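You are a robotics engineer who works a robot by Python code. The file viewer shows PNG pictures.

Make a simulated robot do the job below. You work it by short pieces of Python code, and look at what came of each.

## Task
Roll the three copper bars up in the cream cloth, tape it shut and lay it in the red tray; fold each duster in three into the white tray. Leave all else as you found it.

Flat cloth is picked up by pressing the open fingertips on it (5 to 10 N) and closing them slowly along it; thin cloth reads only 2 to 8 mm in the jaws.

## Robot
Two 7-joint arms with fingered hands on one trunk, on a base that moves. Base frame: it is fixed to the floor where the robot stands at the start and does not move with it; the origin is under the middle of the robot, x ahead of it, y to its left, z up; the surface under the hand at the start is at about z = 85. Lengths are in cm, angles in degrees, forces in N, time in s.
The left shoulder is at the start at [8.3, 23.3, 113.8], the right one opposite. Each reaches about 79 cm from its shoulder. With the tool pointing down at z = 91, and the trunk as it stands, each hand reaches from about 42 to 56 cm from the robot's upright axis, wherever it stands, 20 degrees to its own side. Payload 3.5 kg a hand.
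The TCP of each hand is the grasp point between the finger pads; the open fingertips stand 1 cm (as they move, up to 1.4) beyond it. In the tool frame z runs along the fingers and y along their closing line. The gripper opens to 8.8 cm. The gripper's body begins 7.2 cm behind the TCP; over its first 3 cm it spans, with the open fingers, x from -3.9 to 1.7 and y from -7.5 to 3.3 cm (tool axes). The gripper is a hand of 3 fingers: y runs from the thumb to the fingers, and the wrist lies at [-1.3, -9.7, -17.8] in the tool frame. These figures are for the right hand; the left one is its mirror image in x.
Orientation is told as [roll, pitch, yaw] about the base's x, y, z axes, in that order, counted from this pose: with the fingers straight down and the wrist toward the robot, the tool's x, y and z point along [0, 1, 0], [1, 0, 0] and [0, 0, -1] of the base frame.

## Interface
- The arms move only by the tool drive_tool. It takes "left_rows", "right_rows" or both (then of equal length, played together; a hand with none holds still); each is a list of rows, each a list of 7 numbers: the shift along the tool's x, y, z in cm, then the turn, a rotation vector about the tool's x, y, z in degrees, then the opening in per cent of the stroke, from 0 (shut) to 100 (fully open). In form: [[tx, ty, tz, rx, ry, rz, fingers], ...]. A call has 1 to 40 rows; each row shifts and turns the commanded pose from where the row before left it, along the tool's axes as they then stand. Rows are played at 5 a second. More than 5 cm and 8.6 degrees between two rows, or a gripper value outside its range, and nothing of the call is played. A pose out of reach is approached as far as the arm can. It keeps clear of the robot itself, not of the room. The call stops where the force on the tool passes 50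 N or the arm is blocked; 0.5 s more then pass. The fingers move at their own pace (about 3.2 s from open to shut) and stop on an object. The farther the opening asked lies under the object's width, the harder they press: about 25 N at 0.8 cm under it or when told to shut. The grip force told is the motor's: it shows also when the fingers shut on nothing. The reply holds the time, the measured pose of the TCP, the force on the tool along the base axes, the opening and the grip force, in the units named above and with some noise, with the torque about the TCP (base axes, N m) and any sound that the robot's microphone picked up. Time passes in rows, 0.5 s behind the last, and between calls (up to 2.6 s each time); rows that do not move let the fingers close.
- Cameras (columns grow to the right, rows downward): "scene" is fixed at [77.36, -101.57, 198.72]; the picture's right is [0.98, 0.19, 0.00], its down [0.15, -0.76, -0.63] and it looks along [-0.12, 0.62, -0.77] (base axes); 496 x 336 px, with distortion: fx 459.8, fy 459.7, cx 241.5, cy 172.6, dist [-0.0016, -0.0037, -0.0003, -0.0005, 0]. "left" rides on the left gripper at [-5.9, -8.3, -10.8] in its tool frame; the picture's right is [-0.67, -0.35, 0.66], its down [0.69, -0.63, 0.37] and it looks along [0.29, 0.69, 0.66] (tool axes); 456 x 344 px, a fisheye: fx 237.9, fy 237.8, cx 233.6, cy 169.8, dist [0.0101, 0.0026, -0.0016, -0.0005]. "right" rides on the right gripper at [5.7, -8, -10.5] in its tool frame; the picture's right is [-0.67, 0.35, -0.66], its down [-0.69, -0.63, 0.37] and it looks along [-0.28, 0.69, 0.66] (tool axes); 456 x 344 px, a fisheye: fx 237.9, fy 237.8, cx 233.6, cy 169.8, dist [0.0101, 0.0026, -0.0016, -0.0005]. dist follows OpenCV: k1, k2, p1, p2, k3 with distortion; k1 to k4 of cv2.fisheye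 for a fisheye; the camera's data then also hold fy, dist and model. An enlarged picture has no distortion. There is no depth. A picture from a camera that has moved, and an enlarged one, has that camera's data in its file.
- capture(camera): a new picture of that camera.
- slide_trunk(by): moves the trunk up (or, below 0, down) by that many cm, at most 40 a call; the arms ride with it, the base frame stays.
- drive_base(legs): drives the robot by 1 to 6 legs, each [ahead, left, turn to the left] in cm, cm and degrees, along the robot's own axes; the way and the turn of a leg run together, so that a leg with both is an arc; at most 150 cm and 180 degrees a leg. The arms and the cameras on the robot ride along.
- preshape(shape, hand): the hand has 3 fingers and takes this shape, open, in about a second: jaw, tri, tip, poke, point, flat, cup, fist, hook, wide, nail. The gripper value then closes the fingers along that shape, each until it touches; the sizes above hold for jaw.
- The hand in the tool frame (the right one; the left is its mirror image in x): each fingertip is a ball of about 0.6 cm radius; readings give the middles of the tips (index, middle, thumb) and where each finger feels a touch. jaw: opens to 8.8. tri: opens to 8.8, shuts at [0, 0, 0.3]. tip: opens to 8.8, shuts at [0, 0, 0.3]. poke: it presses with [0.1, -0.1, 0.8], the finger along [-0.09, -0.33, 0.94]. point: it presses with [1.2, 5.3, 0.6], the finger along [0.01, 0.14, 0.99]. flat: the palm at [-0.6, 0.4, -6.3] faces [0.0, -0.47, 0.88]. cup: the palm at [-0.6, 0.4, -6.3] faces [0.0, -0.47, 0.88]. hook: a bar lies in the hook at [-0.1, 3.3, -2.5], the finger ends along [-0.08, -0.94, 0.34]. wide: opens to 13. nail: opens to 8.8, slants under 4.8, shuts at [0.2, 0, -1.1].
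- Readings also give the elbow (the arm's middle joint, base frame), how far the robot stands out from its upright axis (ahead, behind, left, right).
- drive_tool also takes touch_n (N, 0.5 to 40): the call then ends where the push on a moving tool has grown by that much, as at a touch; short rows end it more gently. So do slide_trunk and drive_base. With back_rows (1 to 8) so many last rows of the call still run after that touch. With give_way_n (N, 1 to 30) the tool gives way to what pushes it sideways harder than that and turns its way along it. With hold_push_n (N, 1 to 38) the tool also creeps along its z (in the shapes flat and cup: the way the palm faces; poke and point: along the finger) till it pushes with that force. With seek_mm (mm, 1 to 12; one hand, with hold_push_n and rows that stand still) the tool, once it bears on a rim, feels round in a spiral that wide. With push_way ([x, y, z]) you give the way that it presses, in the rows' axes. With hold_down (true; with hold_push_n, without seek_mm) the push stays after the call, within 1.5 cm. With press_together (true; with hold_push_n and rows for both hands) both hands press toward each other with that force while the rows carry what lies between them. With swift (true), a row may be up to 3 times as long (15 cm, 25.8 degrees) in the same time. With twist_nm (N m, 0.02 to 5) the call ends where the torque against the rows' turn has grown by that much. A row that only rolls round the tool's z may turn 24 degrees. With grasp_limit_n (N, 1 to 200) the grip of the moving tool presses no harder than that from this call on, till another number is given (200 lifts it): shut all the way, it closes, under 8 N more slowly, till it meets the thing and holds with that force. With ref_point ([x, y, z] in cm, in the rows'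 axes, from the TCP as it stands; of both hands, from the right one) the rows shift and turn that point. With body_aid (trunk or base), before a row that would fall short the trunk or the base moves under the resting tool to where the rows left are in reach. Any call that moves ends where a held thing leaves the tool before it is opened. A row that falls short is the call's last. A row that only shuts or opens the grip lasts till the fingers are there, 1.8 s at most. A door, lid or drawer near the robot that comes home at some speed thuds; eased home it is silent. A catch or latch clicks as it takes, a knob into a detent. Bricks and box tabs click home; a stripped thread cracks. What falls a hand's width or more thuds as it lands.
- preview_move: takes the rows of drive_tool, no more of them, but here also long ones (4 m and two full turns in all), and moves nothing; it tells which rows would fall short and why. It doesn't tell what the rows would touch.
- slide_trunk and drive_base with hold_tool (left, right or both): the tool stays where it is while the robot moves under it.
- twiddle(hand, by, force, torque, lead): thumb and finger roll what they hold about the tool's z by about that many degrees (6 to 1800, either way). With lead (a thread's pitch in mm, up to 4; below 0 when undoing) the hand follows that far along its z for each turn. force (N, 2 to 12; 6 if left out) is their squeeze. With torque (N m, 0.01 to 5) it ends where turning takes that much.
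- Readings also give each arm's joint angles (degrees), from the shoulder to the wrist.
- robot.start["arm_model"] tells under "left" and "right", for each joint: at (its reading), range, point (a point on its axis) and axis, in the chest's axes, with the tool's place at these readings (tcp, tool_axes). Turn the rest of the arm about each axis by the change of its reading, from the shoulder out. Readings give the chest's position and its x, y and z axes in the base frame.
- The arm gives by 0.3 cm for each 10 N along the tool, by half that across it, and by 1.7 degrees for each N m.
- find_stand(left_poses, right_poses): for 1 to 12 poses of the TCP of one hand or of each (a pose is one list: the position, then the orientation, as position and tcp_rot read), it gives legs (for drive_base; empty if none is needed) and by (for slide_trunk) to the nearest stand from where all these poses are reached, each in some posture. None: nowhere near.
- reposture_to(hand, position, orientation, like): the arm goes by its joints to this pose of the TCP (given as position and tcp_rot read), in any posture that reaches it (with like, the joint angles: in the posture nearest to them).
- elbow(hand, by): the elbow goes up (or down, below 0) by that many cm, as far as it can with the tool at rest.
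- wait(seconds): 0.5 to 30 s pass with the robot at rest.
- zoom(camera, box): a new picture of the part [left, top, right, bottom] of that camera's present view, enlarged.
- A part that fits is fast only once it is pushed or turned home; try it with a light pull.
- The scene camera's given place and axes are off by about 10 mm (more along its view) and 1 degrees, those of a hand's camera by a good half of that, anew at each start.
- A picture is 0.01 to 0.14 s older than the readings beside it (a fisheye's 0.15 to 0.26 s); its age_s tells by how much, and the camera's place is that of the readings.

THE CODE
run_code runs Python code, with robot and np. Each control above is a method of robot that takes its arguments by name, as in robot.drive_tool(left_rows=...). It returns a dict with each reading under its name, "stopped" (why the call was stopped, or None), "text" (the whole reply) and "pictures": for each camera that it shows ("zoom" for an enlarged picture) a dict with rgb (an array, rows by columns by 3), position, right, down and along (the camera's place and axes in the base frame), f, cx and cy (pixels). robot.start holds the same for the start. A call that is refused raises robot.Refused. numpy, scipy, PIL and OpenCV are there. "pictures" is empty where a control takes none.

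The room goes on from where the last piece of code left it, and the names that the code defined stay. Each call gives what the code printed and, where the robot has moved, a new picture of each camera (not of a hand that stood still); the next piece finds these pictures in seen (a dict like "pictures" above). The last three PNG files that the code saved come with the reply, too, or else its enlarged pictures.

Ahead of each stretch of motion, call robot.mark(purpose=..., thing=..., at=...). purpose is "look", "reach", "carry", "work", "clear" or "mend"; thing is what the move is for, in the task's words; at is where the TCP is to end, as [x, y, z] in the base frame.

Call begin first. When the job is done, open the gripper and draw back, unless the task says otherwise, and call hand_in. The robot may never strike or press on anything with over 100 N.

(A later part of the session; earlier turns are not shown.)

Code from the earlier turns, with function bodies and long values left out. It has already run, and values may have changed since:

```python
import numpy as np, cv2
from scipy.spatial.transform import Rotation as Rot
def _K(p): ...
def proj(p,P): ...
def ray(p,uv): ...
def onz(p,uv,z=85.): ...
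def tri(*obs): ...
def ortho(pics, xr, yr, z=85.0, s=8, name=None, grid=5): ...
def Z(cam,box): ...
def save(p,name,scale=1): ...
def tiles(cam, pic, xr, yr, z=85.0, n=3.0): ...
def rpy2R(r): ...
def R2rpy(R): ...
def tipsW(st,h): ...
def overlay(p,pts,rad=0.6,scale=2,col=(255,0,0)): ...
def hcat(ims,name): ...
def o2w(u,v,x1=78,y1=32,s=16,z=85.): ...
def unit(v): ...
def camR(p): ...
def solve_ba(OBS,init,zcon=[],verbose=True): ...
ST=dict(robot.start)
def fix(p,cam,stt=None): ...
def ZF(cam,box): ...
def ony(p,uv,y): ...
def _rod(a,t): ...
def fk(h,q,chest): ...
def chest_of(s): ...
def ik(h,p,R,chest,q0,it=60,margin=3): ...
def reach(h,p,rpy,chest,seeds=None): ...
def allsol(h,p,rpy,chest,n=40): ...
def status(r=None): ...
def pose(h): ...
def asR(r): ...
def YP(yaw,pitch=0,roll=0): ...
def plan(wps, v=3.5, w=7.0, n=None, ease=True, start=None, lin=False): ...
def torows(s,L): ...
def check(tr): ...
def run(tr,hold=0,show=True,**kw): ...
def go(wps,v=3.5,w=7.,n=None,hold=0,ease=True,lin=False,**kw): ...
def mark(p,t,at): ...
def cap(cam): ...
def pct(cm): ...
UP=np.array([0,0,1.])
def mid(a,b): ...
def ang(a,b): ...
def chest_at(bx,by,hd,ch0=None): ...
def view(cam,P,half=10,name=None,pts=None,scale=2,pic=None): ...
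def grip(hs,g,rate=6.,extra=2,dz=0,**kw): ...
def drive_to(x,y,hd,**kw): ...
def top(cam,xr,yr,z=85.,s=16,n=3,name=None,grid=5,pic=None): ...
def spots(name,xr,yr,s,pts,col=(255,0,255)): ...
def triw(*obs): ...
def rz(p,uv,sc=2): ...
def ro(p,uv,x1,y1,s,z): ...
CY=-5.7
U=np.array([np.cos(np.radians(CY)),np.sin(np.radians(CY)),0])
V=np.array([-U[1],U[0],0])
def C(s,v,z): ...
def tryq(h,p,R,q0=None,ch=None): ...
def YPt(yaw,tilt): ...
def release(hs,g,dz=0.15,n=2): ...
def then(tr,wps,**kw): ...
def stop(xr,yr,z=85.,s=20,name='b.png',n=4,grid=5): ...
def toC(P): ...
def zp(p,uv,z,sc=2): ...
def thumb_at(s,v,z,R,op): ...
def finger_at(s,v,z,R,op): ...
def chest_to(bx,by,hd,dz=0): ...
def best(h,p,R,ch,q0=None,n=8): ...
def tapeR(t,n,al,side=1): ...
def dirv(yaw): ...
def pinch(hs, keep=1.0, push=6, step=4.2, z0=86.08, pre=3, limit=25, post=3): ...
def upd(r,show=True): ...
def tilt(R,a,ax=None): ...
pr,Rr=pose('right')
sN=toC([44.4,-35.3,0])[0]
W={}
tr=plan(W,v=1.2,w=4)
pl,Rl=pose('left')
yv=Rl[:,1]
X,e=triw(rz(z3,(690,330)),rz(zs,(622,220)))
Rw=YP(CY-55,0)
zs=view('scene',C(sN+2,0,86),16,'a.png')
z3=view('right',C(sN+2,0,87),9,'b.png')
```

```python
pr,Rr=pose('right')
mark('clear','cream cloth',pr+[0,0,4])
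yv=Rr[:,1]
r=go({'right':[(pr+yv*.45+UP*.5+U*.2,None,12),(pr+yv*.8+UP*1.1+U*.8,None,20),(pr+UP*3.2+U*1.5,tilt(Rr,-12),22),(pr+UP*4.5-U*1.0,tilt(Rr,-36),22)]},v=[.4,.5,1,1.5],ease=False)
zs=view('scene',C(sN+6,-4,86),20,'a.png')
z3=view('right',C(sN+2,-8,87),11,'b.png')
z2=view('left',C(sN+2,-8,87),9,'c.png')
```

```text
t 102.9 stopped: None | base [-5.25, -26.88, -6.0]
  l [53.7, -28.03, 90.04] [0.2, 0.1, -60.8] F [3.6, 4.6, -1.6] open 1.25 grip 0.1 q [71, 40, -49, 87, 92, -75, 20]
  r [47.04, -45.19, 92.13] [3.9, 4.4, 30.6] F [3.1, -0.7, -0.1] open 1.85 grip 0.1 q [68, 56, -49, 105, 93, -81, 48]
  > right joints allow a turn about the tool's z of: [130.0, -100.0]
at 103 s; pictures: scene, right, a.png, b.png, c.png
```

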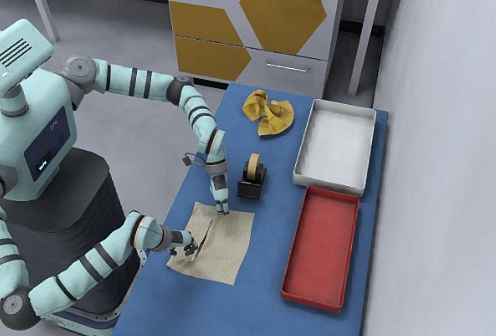

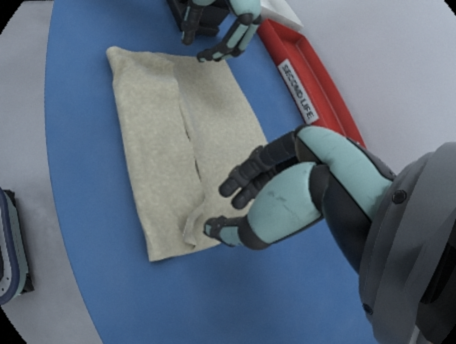

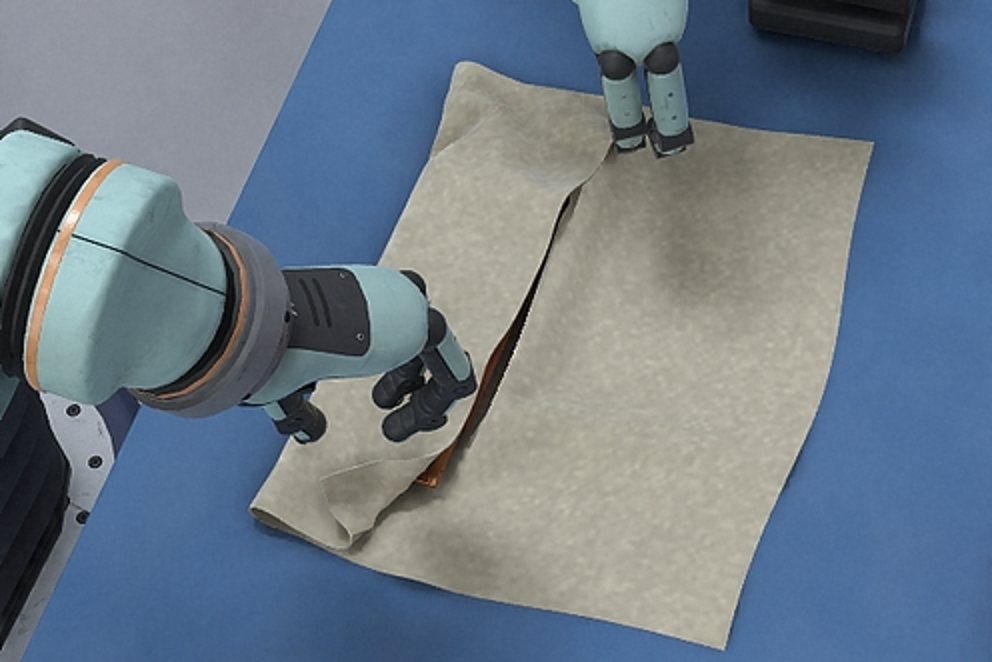

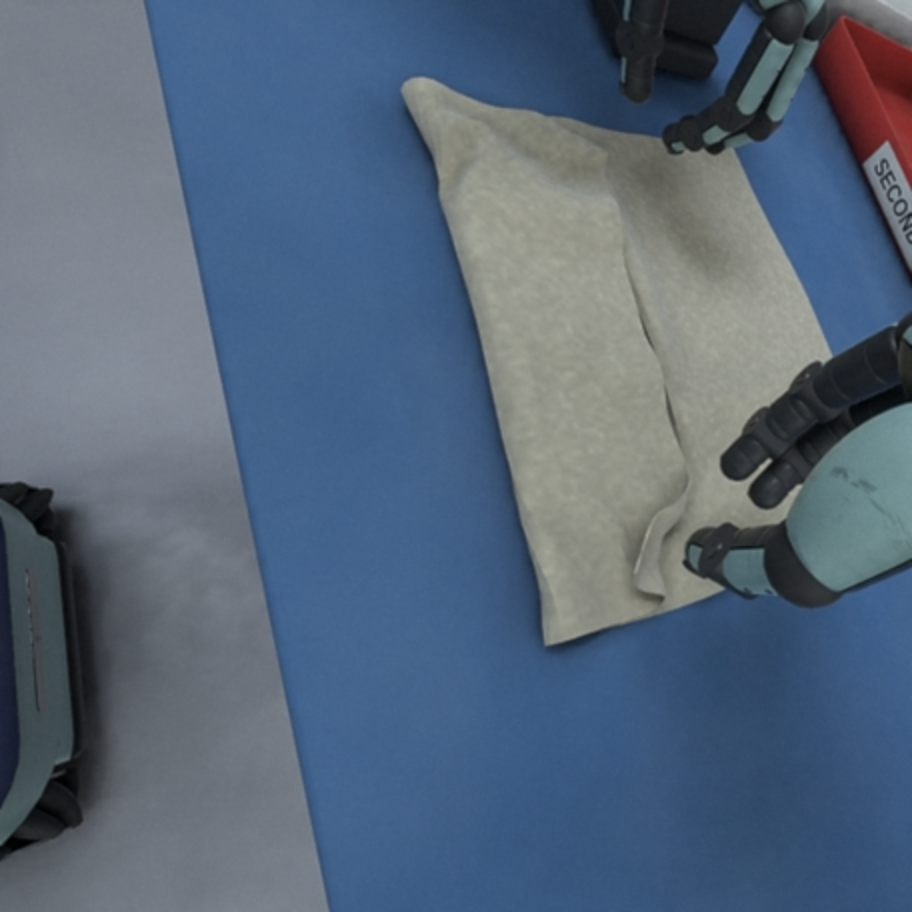

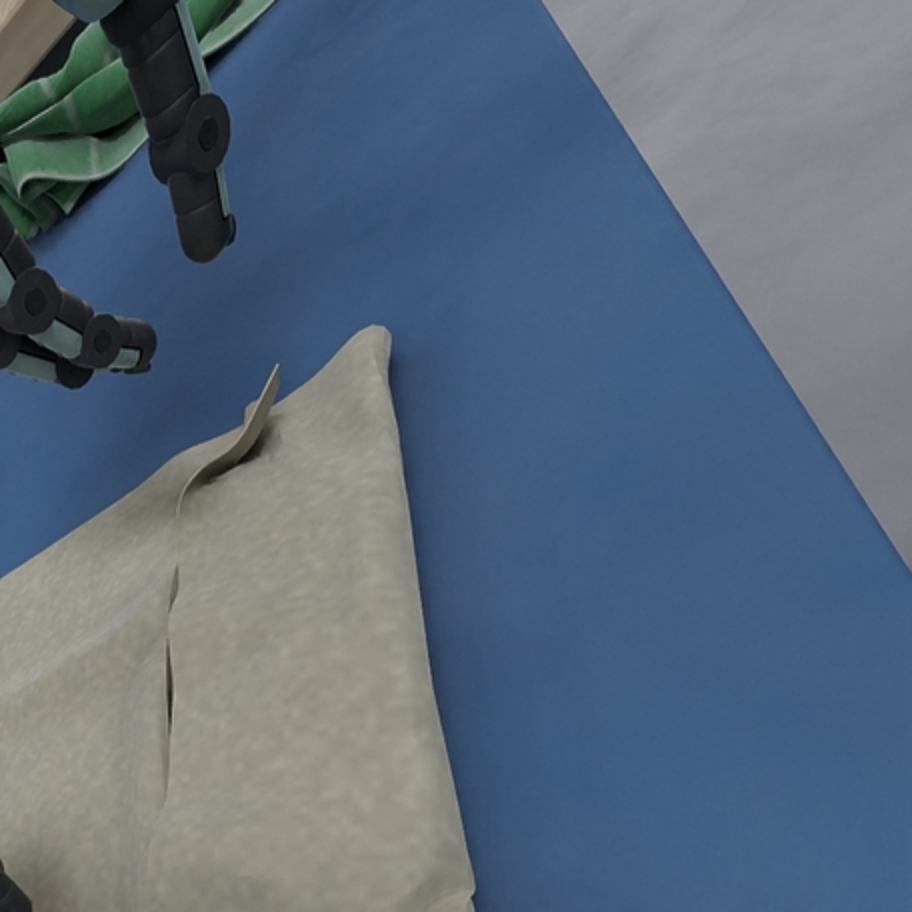

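```python
X,e=triw(rz(zs,(322,476)),rz(z2,(277,364))); print('ear',X,e,toC(X))
FL=zp(zs,(873,142),85.1); FR=zp(zs,(724,650),85.1); print(FL,FR,[zp(zs,uv,85.1) for uv in [(850,240),(835,360),(790,470),(750,555)]])
ve=toC(X)[1]
OP=4.2; yf=CY+10
fLt=np.array([62.65,-28.3,0]); fRt=np.array([61.35,-45.6,0])
pL=fLt-dirv(yf)*(OP/2+.6); pR=fRt-dirv(yf)*(OP/2+.6)
mark('work','cream cloth',C(sN+7,ve-1,86.9))
Rw=YP(CY+35)
r=go({'right':[(C(sN-1.0,ve+.6,89.5),Rw,14),(C(sN-.6,ve+.4,87.4),None),(C(sN+3,ve-.2,87.05),None),(C(sN+7,ve-.8,86.9),None)]},v=[2,1.3,1.1,1.1],show=False)
mark('reach','cream cloth',pR+UP*86.2)
r=go({'right':[(C(sN+9.5,ve-.5,88.5),YP(CY+25),28),(pR+UP*88,YP(yf),pct(OP)),(pR+UP*86.7,None)],
      'left':[([55,-29.5,90],YP(-25),28),(pL+UP*88,YP(yf),pct(OP)),(pL+UP*86.7,None)]},v=[2,2,1])
zs=view('scene',C(sN+8,-4,86),20,'a.png')
z3=view('right',pR+UP*85,9,'b.png',tipsW(ST,'right'))
z2=view('left',pL+UP*85,12,'c.png',tipsW(ST,'left'))
```

```text
ear [ 45.65 -45.68  87.67] [0.05 0.05] [  5.21 -12.93  87.67]
[ 63.35 -24.44  85.1 ] [ 62.08 -48.48  85.1 ] [array([ 63.31, -29.47,  85.1 ]), array([ 63.8 , -35.22,  85.1 ]), array([ 63.01, -40.47,  85.1 ]), array([ 62.22, -44.4 ,  85.1 ])]
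t 108.8 stopped: None | base [-5.25, -26.88, -6.0]
  l [59.93, -28.51, 86.63] [-0.2, 0.3, 4.3] F [0.0, 1.0, -0.1] open 3.98 grip 0.1 q [77, 27, -58, 73, 64, -96, 98]
  r [58.68, -45.76, 86.73] [-0.3, 0.1, 4.3] F [3.4, 1.4, 2.3] open 4.06 grip 0.0 q [72, 39, -54, 79, 68, -78, 65]
  > left joints allow a turn about the tool's z of: [100.0, -60.0]
  > right joints allow a turn about the tool's z of: [60.0, -70.0]
at 109 s; pictures: scene, right, left, a.png, b.png, c.png
```

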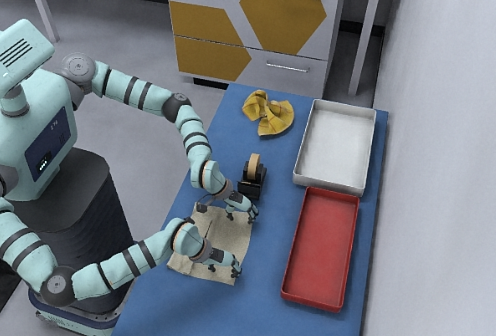

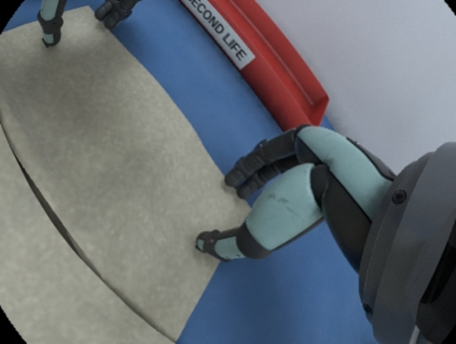

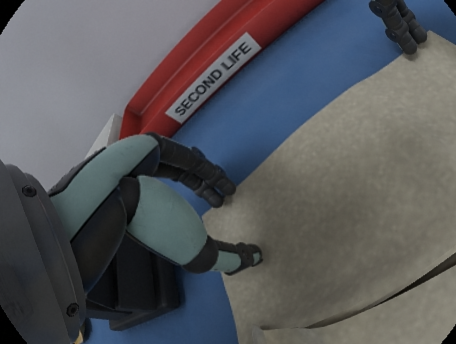

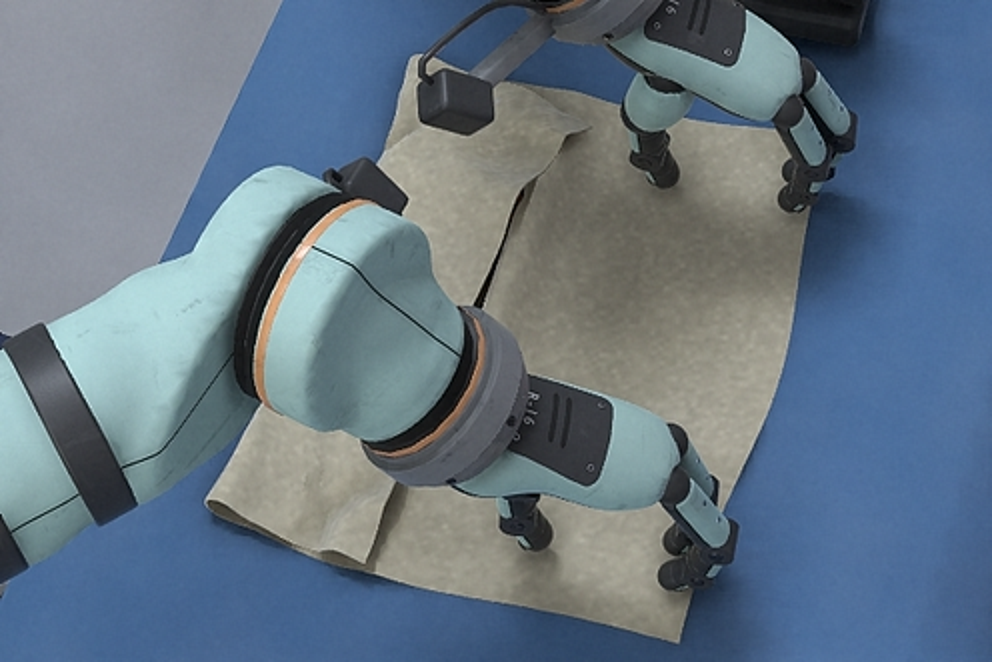

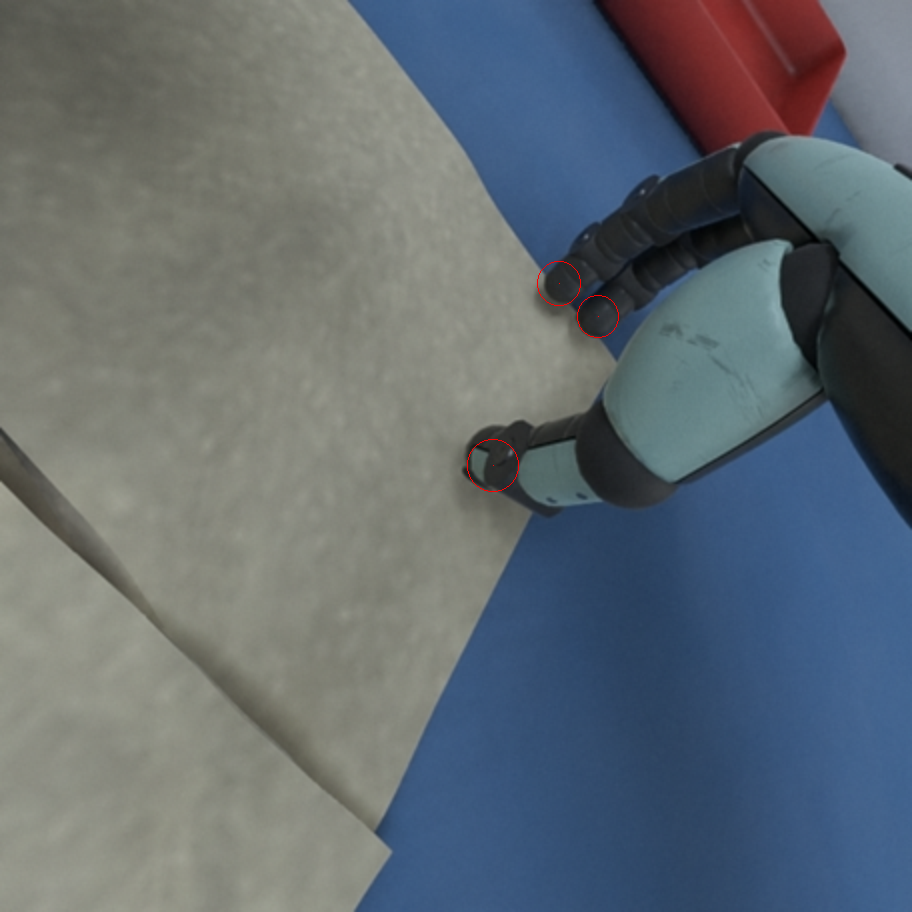

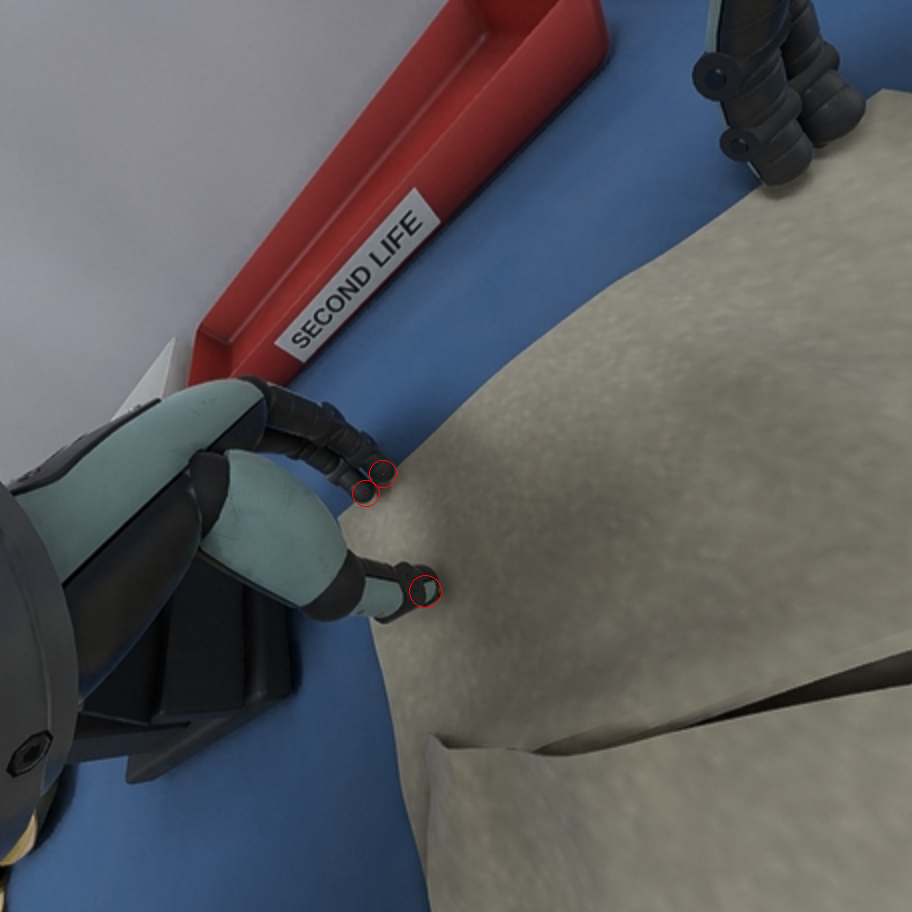

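```python
mark('work','cream cloth',pL+UP*86)
r=pinch(['left','right'],keep=-.8,push=7.5,z0=86.15,pre=3,limit=13)
print(ST['left_fingertips'],ST['right_fingertips'])
zs=view('scene',C(sN+12,-4,86),18,'a.png')
z3=view('right',pose('right')[0],8,'b.png')
z2=view('left',pose('left')[0],8,'c.png')
```

```text
down [(86.18, [-0.8, 1.2, -1.0], None), (86.17, [2.8, -1.1, 0.5], None)]
t 113.7 stopped: None | base [-5.25, -26.88, -6.0]
  l [58.41, -28.67, 85.95] [-0.5, -0.1, 4.3] F [4.9, 0.0, 9.7] open 0.55 grip 13.0 q [75, 27, -58, 77, 63, -98, 102]
  r [57.03, -45.82, 86.04] [-0.1, -0.2, 4.3] F [5.4, 1.9, 7.3] open 0.73 grip 13.1 q [69, 41, -54, 84, 66, -79, 68]
  > right_touch: [[0.66, 0.87, 1.05], -, -]
  > left joints allow a turn about the tool's z of: [100.0, -60.0]
  > right joints allow a turn about the tool's z of: [100.0, -80.0]
[[-0.37, 0.76, 0.33], [0.95, 0.55, 0.07], [-0.15, 0.17, -0.05]] [[0.39, 0.83, 0.3], [-0.95, 0.68, 0.2], [0.02, -0.22, 0.01]]
at 114 s; pictures: scene, right, left, a.png, b.png, c.png
```

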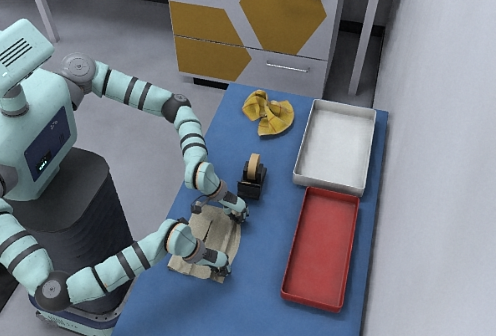

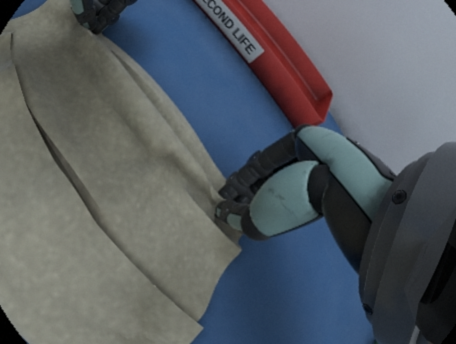

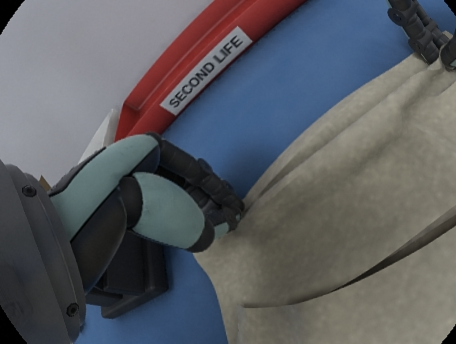

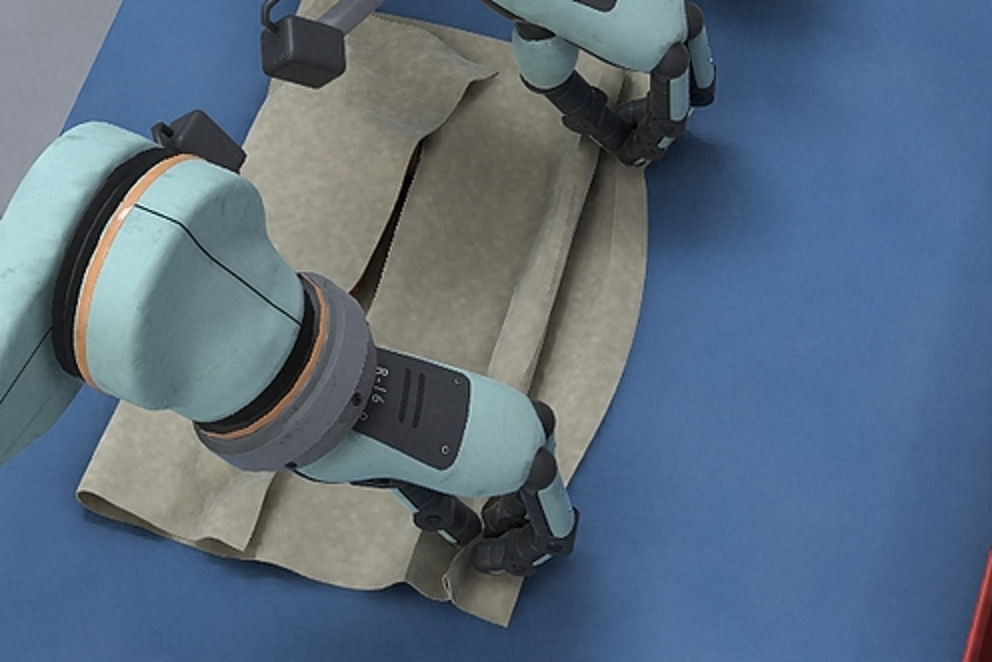

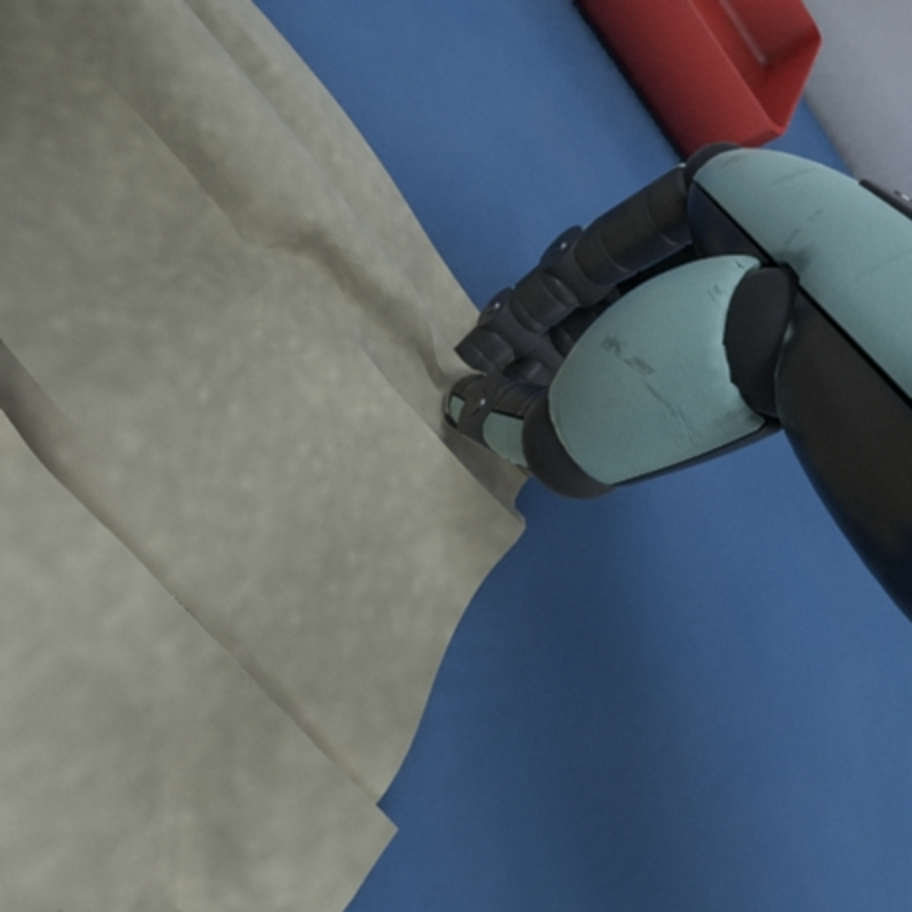

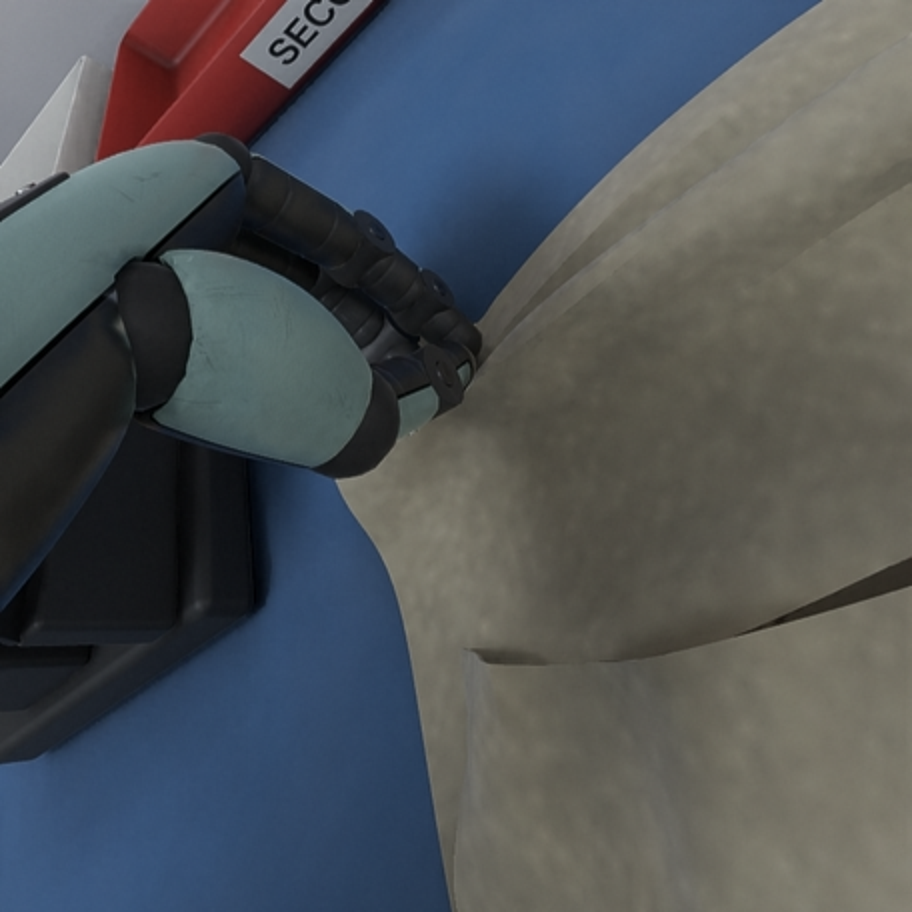

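```python
pl,Rl=pose('left'); pr,Rr=pose('right')
sF=sN+5.9; print(sF,toC(pl),toC(pr))
mark('work','cream cloth',C(sN-1.5,4.5,87.5))
r=go({'left':[(pl+UP*1,None),(pl+UP*3.5-U*1.2,tilt(Rl,-6))],'right':[(pr+UP*1,None),(pr+UP*3.5-U*1.2,tilt(Rr,-6))]},v=[.4,1],ease=False)
zs=view('scene',C(sN+12,-4,86),18,'a.png')
z3=view('right',pose('left')[0],9,'b.png')
z2=view('left',pose('right')[0],9,'c.png')
```

```text
8.834856509628166 [16.22  5.27 85.95] [ 16.55 -11.94  86.04]
t 114.9 stopped: stopped in row 5 (left hand): the held thing left the tool; the commanded pose is now the measured one | base [-5.26, -26.88, -6.0]
  l [57.95, -28.61, 87.32] [-0.9, -2.1, 4.3] F [-0.5, 0.5, -0.3] open 0.0 grip 0.1 q [75, 29, -57, 82, 62, -100, 104]
  r [56.69, -45.89, 87.56] [-0.5, -2.3, 4.2] F [3.3, 1.8, 0.2] open 0.73 grip 13.3 q [69, 42, -53, 88, 65, -80, 70]
  > left joints allow a turn about the tool's z of: [110.0, -70.0]
  > right joints allow a turn about the tool's z of: [100.0, -90.0]
  > stopped in row 5 (left hand): the held thing left the tool; the commanded pose is now the measured one
at 116 s; pictures: scene, right, left, a.png, b.png, c.png
```

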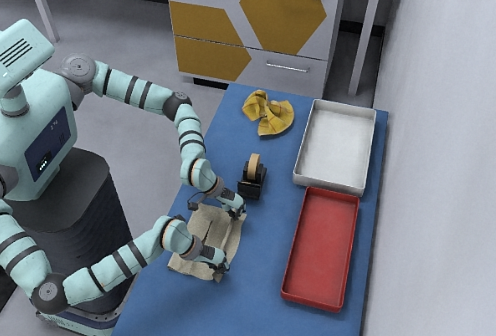

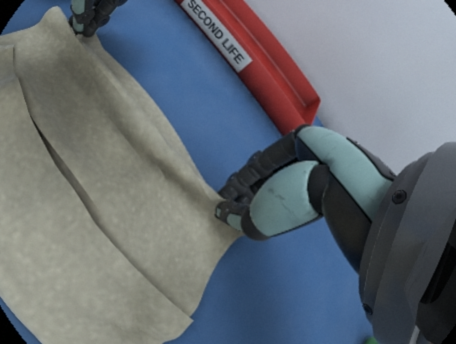

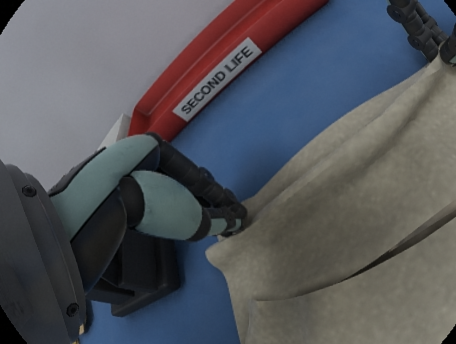

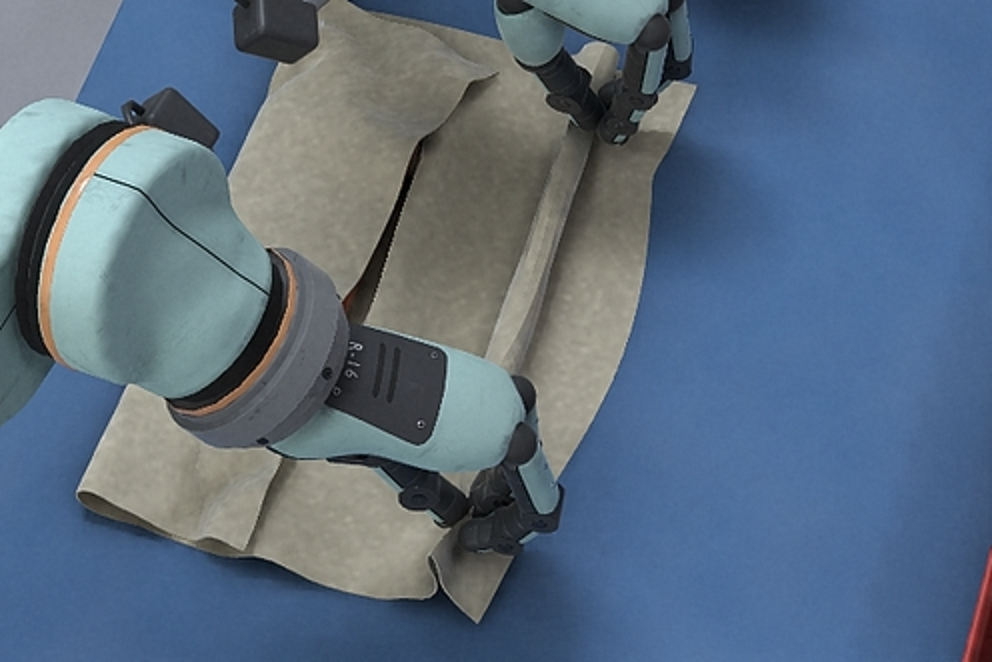

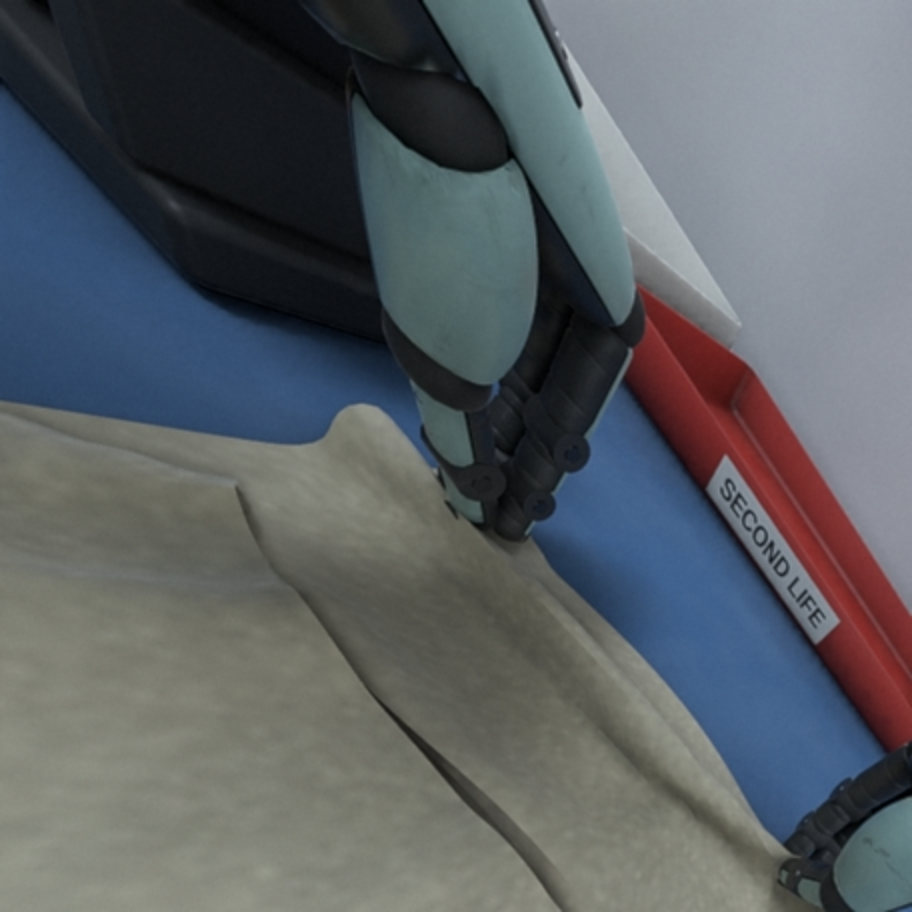

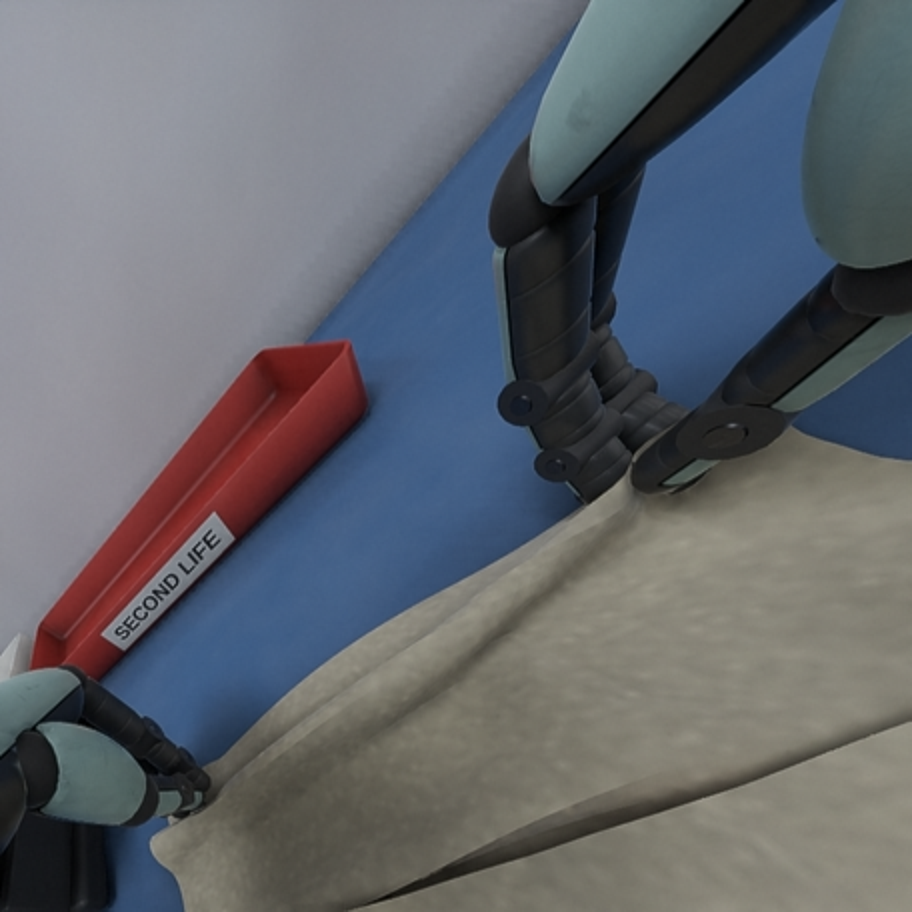

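```python
print(triw(rz(zs,(600,42)),rz(z3,(362,404))))
print([zp(zs,uv,86.3) for uv in [(578,140),(560,200),(530,300)]])
print([zp(zs,uv,85.2) for uv in [(696,85),(675,135),(653,180),(648,250)]])
print(tipsW(ST,'left'))
```

```text
(array([ 57.35, -25.24,  86.98]), array([0.04, 0.04]))
[array([ 57.35, -29.28,  86.3 ]), array([ 57.26, -32.01,  86.3 ]), array([ 57.13, -36.41,  86.3 ])]
[array([ 61.08, -25.22,  85.2 ]), array([ 60.75, -27.63,  85.2 ]), array([ 60.33, -29.78,  85.2 ]), array([ 60.77, -32.82,  85.2 ])]
[[ 58.55 -29.02  86.88]
 [ 58.31 -27.6   86.97]
 [ 57.61 -28.65  86.97]]
at 116 s; pictures: none, as the robot has not moved
```

```python
OP=3.6; pL=np.array([57.75,-28.3,0]); Rq=YP(yf-4,-4)
mark('mend','cream cloth',pL+UP*86.1)
p,R=pose('left')
r=go({'left':[(p+UP*1.0,None,10),(pL+UP*88.2,Rq,pct(OP)),(pL+UP*86.25,None)]},v=[.7,1,.6],ease=False,show=False)
z3=view('right',pose('left')[0],7,'a.png')
r=pinch('left',keep=-.2,push=7,z0=None,pre=2,limit=10)
print(ST['left_fingertips'],ST['right_fingertips'])
zs=view('scene',pose('left')[0],8,'b.png')
z3=view('right',pose('left')[0],7,'c.png')
```

```text
t 122.4 stopped: None | base [-5.25, -26.88, -6.0]
  l [57.36, -28.41, 85.81] [-0.1, -4.0, 0.1] F [1.4, -0.9, 6.2] open 0.97 grip 10.3 q [72, 30, -58, 84, 58, -96, 101]
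  r [56.66, -45.87, 87.57] [-0.5, -2.2, 4.2] F [2.3, -1.0, 1.2] open 0.73 grip 13.5 q [69, 42, -53, 87, 65, -80, 70]
  > left_touch: [[-0.8, 0.76, 0.96], -, [-0.39, -0.52, 0.77]]
  > left joints allow a turn about the tool's z of: [110.0, -80.0]
[[-0.34, 0.83, 0.2], [0.84, 0.8, 0.26], [0.06, -0.25, 0.01]] [[0.39, 0.83, 0.3], [-0.95, 0.68, 0.2], [0.02, -0.22, 0.01]]
at 123 s; pictures: scene, left, a.png, b.png, c.png
```

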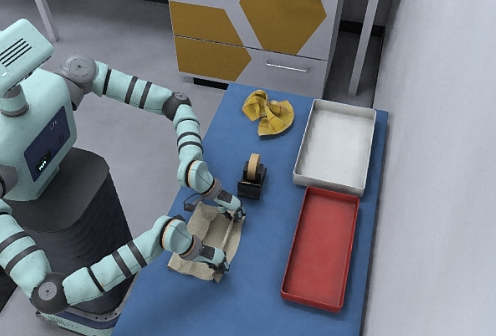

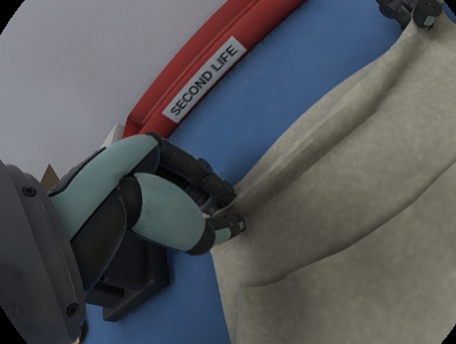

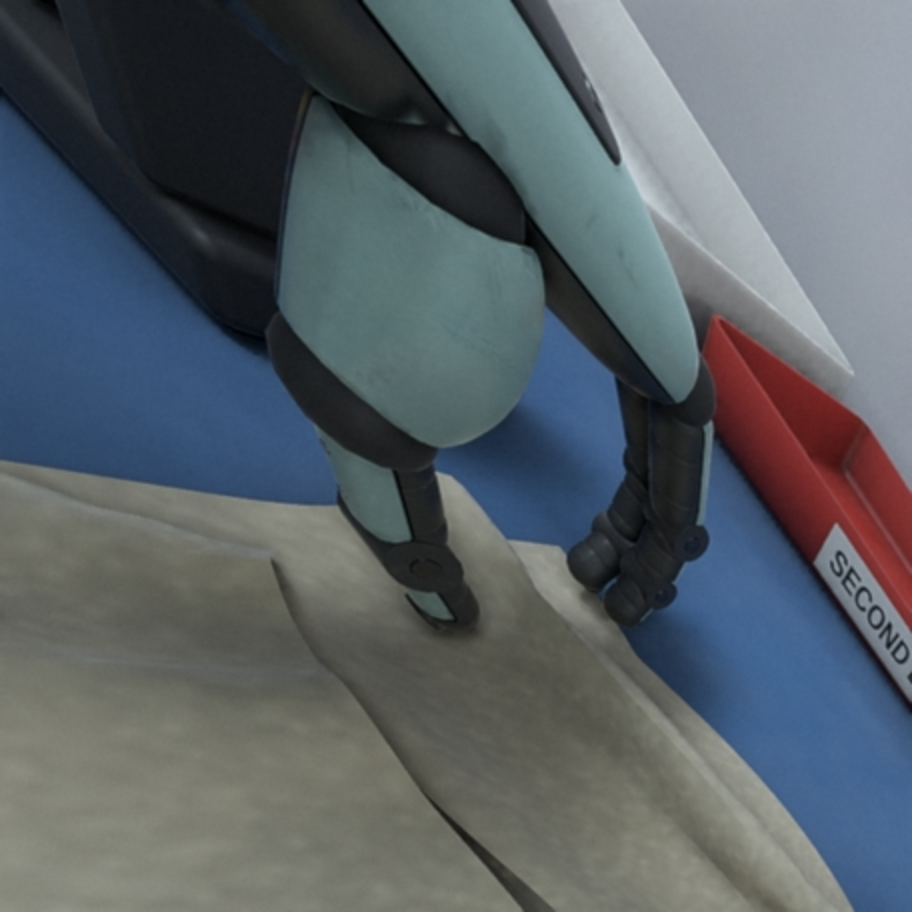

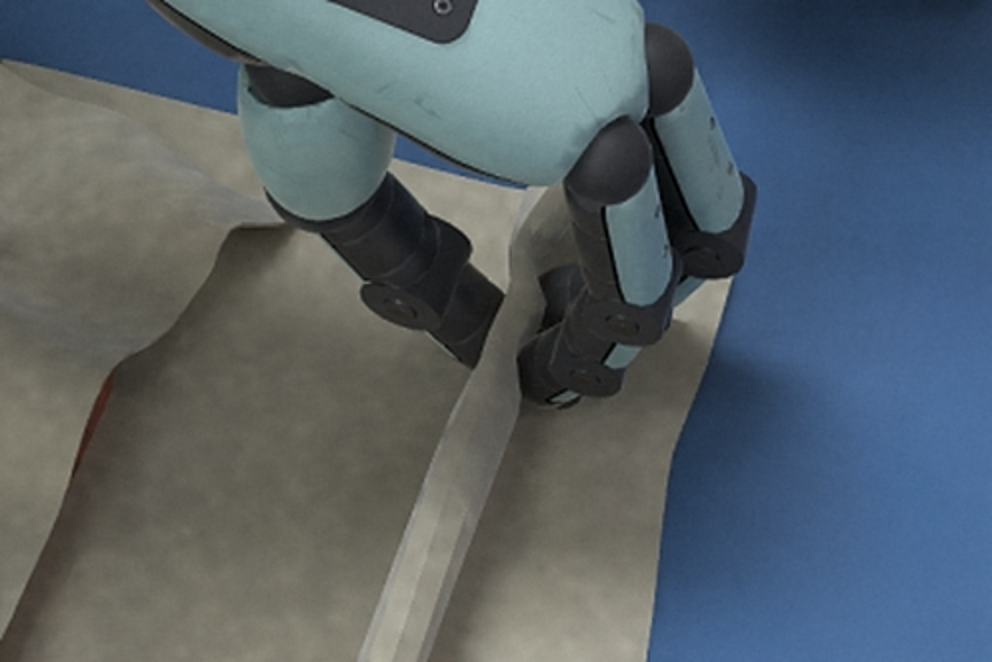

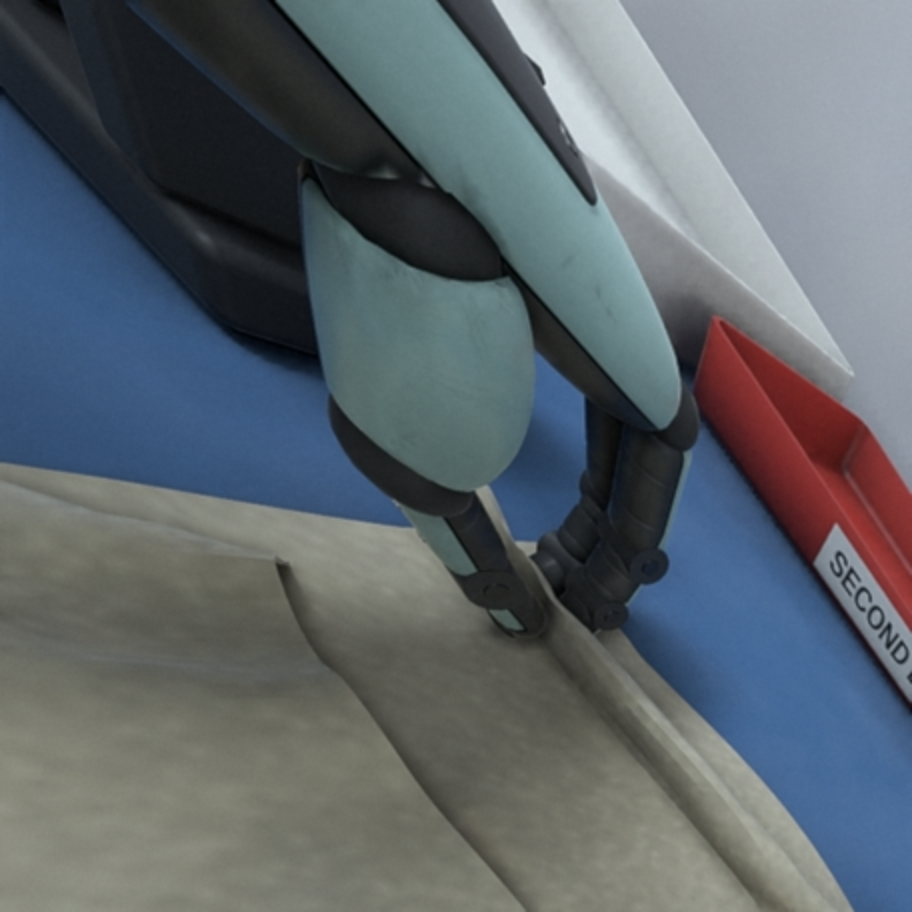

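```python
pl,Rl=pose('left'); pr,Rr=pose('right')
W={}
for h,p,R,rad,end,t0 in [('left',pl,Rl,6.3,3.4,4),('right',pr,Rr,7.3,2.3,2)]:
    v=toC(p)[1]; L=[(p+UP*(1.2 if h=='left' else .5)-U*.1,R)]
    for th,tl in [(42,-8),(88,-20),(130,-32)]:
        L.append((C(sF+rad*np.cos(np.radians(th)),v,86.3+.72*rad*np.sin(np.radians(th))),tilt(R,tl+t0)))
    L.append((C(end,v,87.8),tilt(R,-42+t0))); W[h]=L
tr=plan(W,v=[.5,1.2,1.3,1.3,1.2],w=4); check(tr)
mark('work','cream cloth',W['left'][-1][0])
r=run(tr,grasp_limit_n=13)
zs=view('scene',C(sN+2,-3,86),18,'a.png')
z3=view('right',C(sN+1,0,87),9,'b.png')
z2=view('left',C(sN+1,-6,87),9,'c.png')
```

```text
preview(17 rows): every row is in reach
left fingertips at the last pose, as now bent (base frame): [[46.4, -27.5, 87.8], [46.4, -26.2, 87.7], [45.5, -27.2, 87.2]]
right fingertips at the last pose, as now bent (base frame): [[43.6, -44.0, 88.0], [43.5, -45.3, 88.2], [42.7, -44.5, 87.6]]
t 129.6 stopped: None | base [-5.25, -26.88, -6.0]
  l [45.73, -27.1, 87.4] [-4.4, -41.4, 2.0] F [2.0, 2.3, 1.2] open 0.43 grip 12.9 q [57, 34, -75, 119, 16, -122, 135]
  r [42.88, -44.46, 87.76] [-9.0, -41.5, 7.7] F [3.2, 0.7, 1.7] open 0.71 grip 13.2 q [41, 50, -62, 130, -2, -89, 103]
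  > left joints allow a turn about the tool's z of: [190.0, -70.0]
  > right joints allow a turn about the tool's z of: [90.0, -120.0]
at 131 s; pictures: scene, right, left, a.png, b.png, c.png
```

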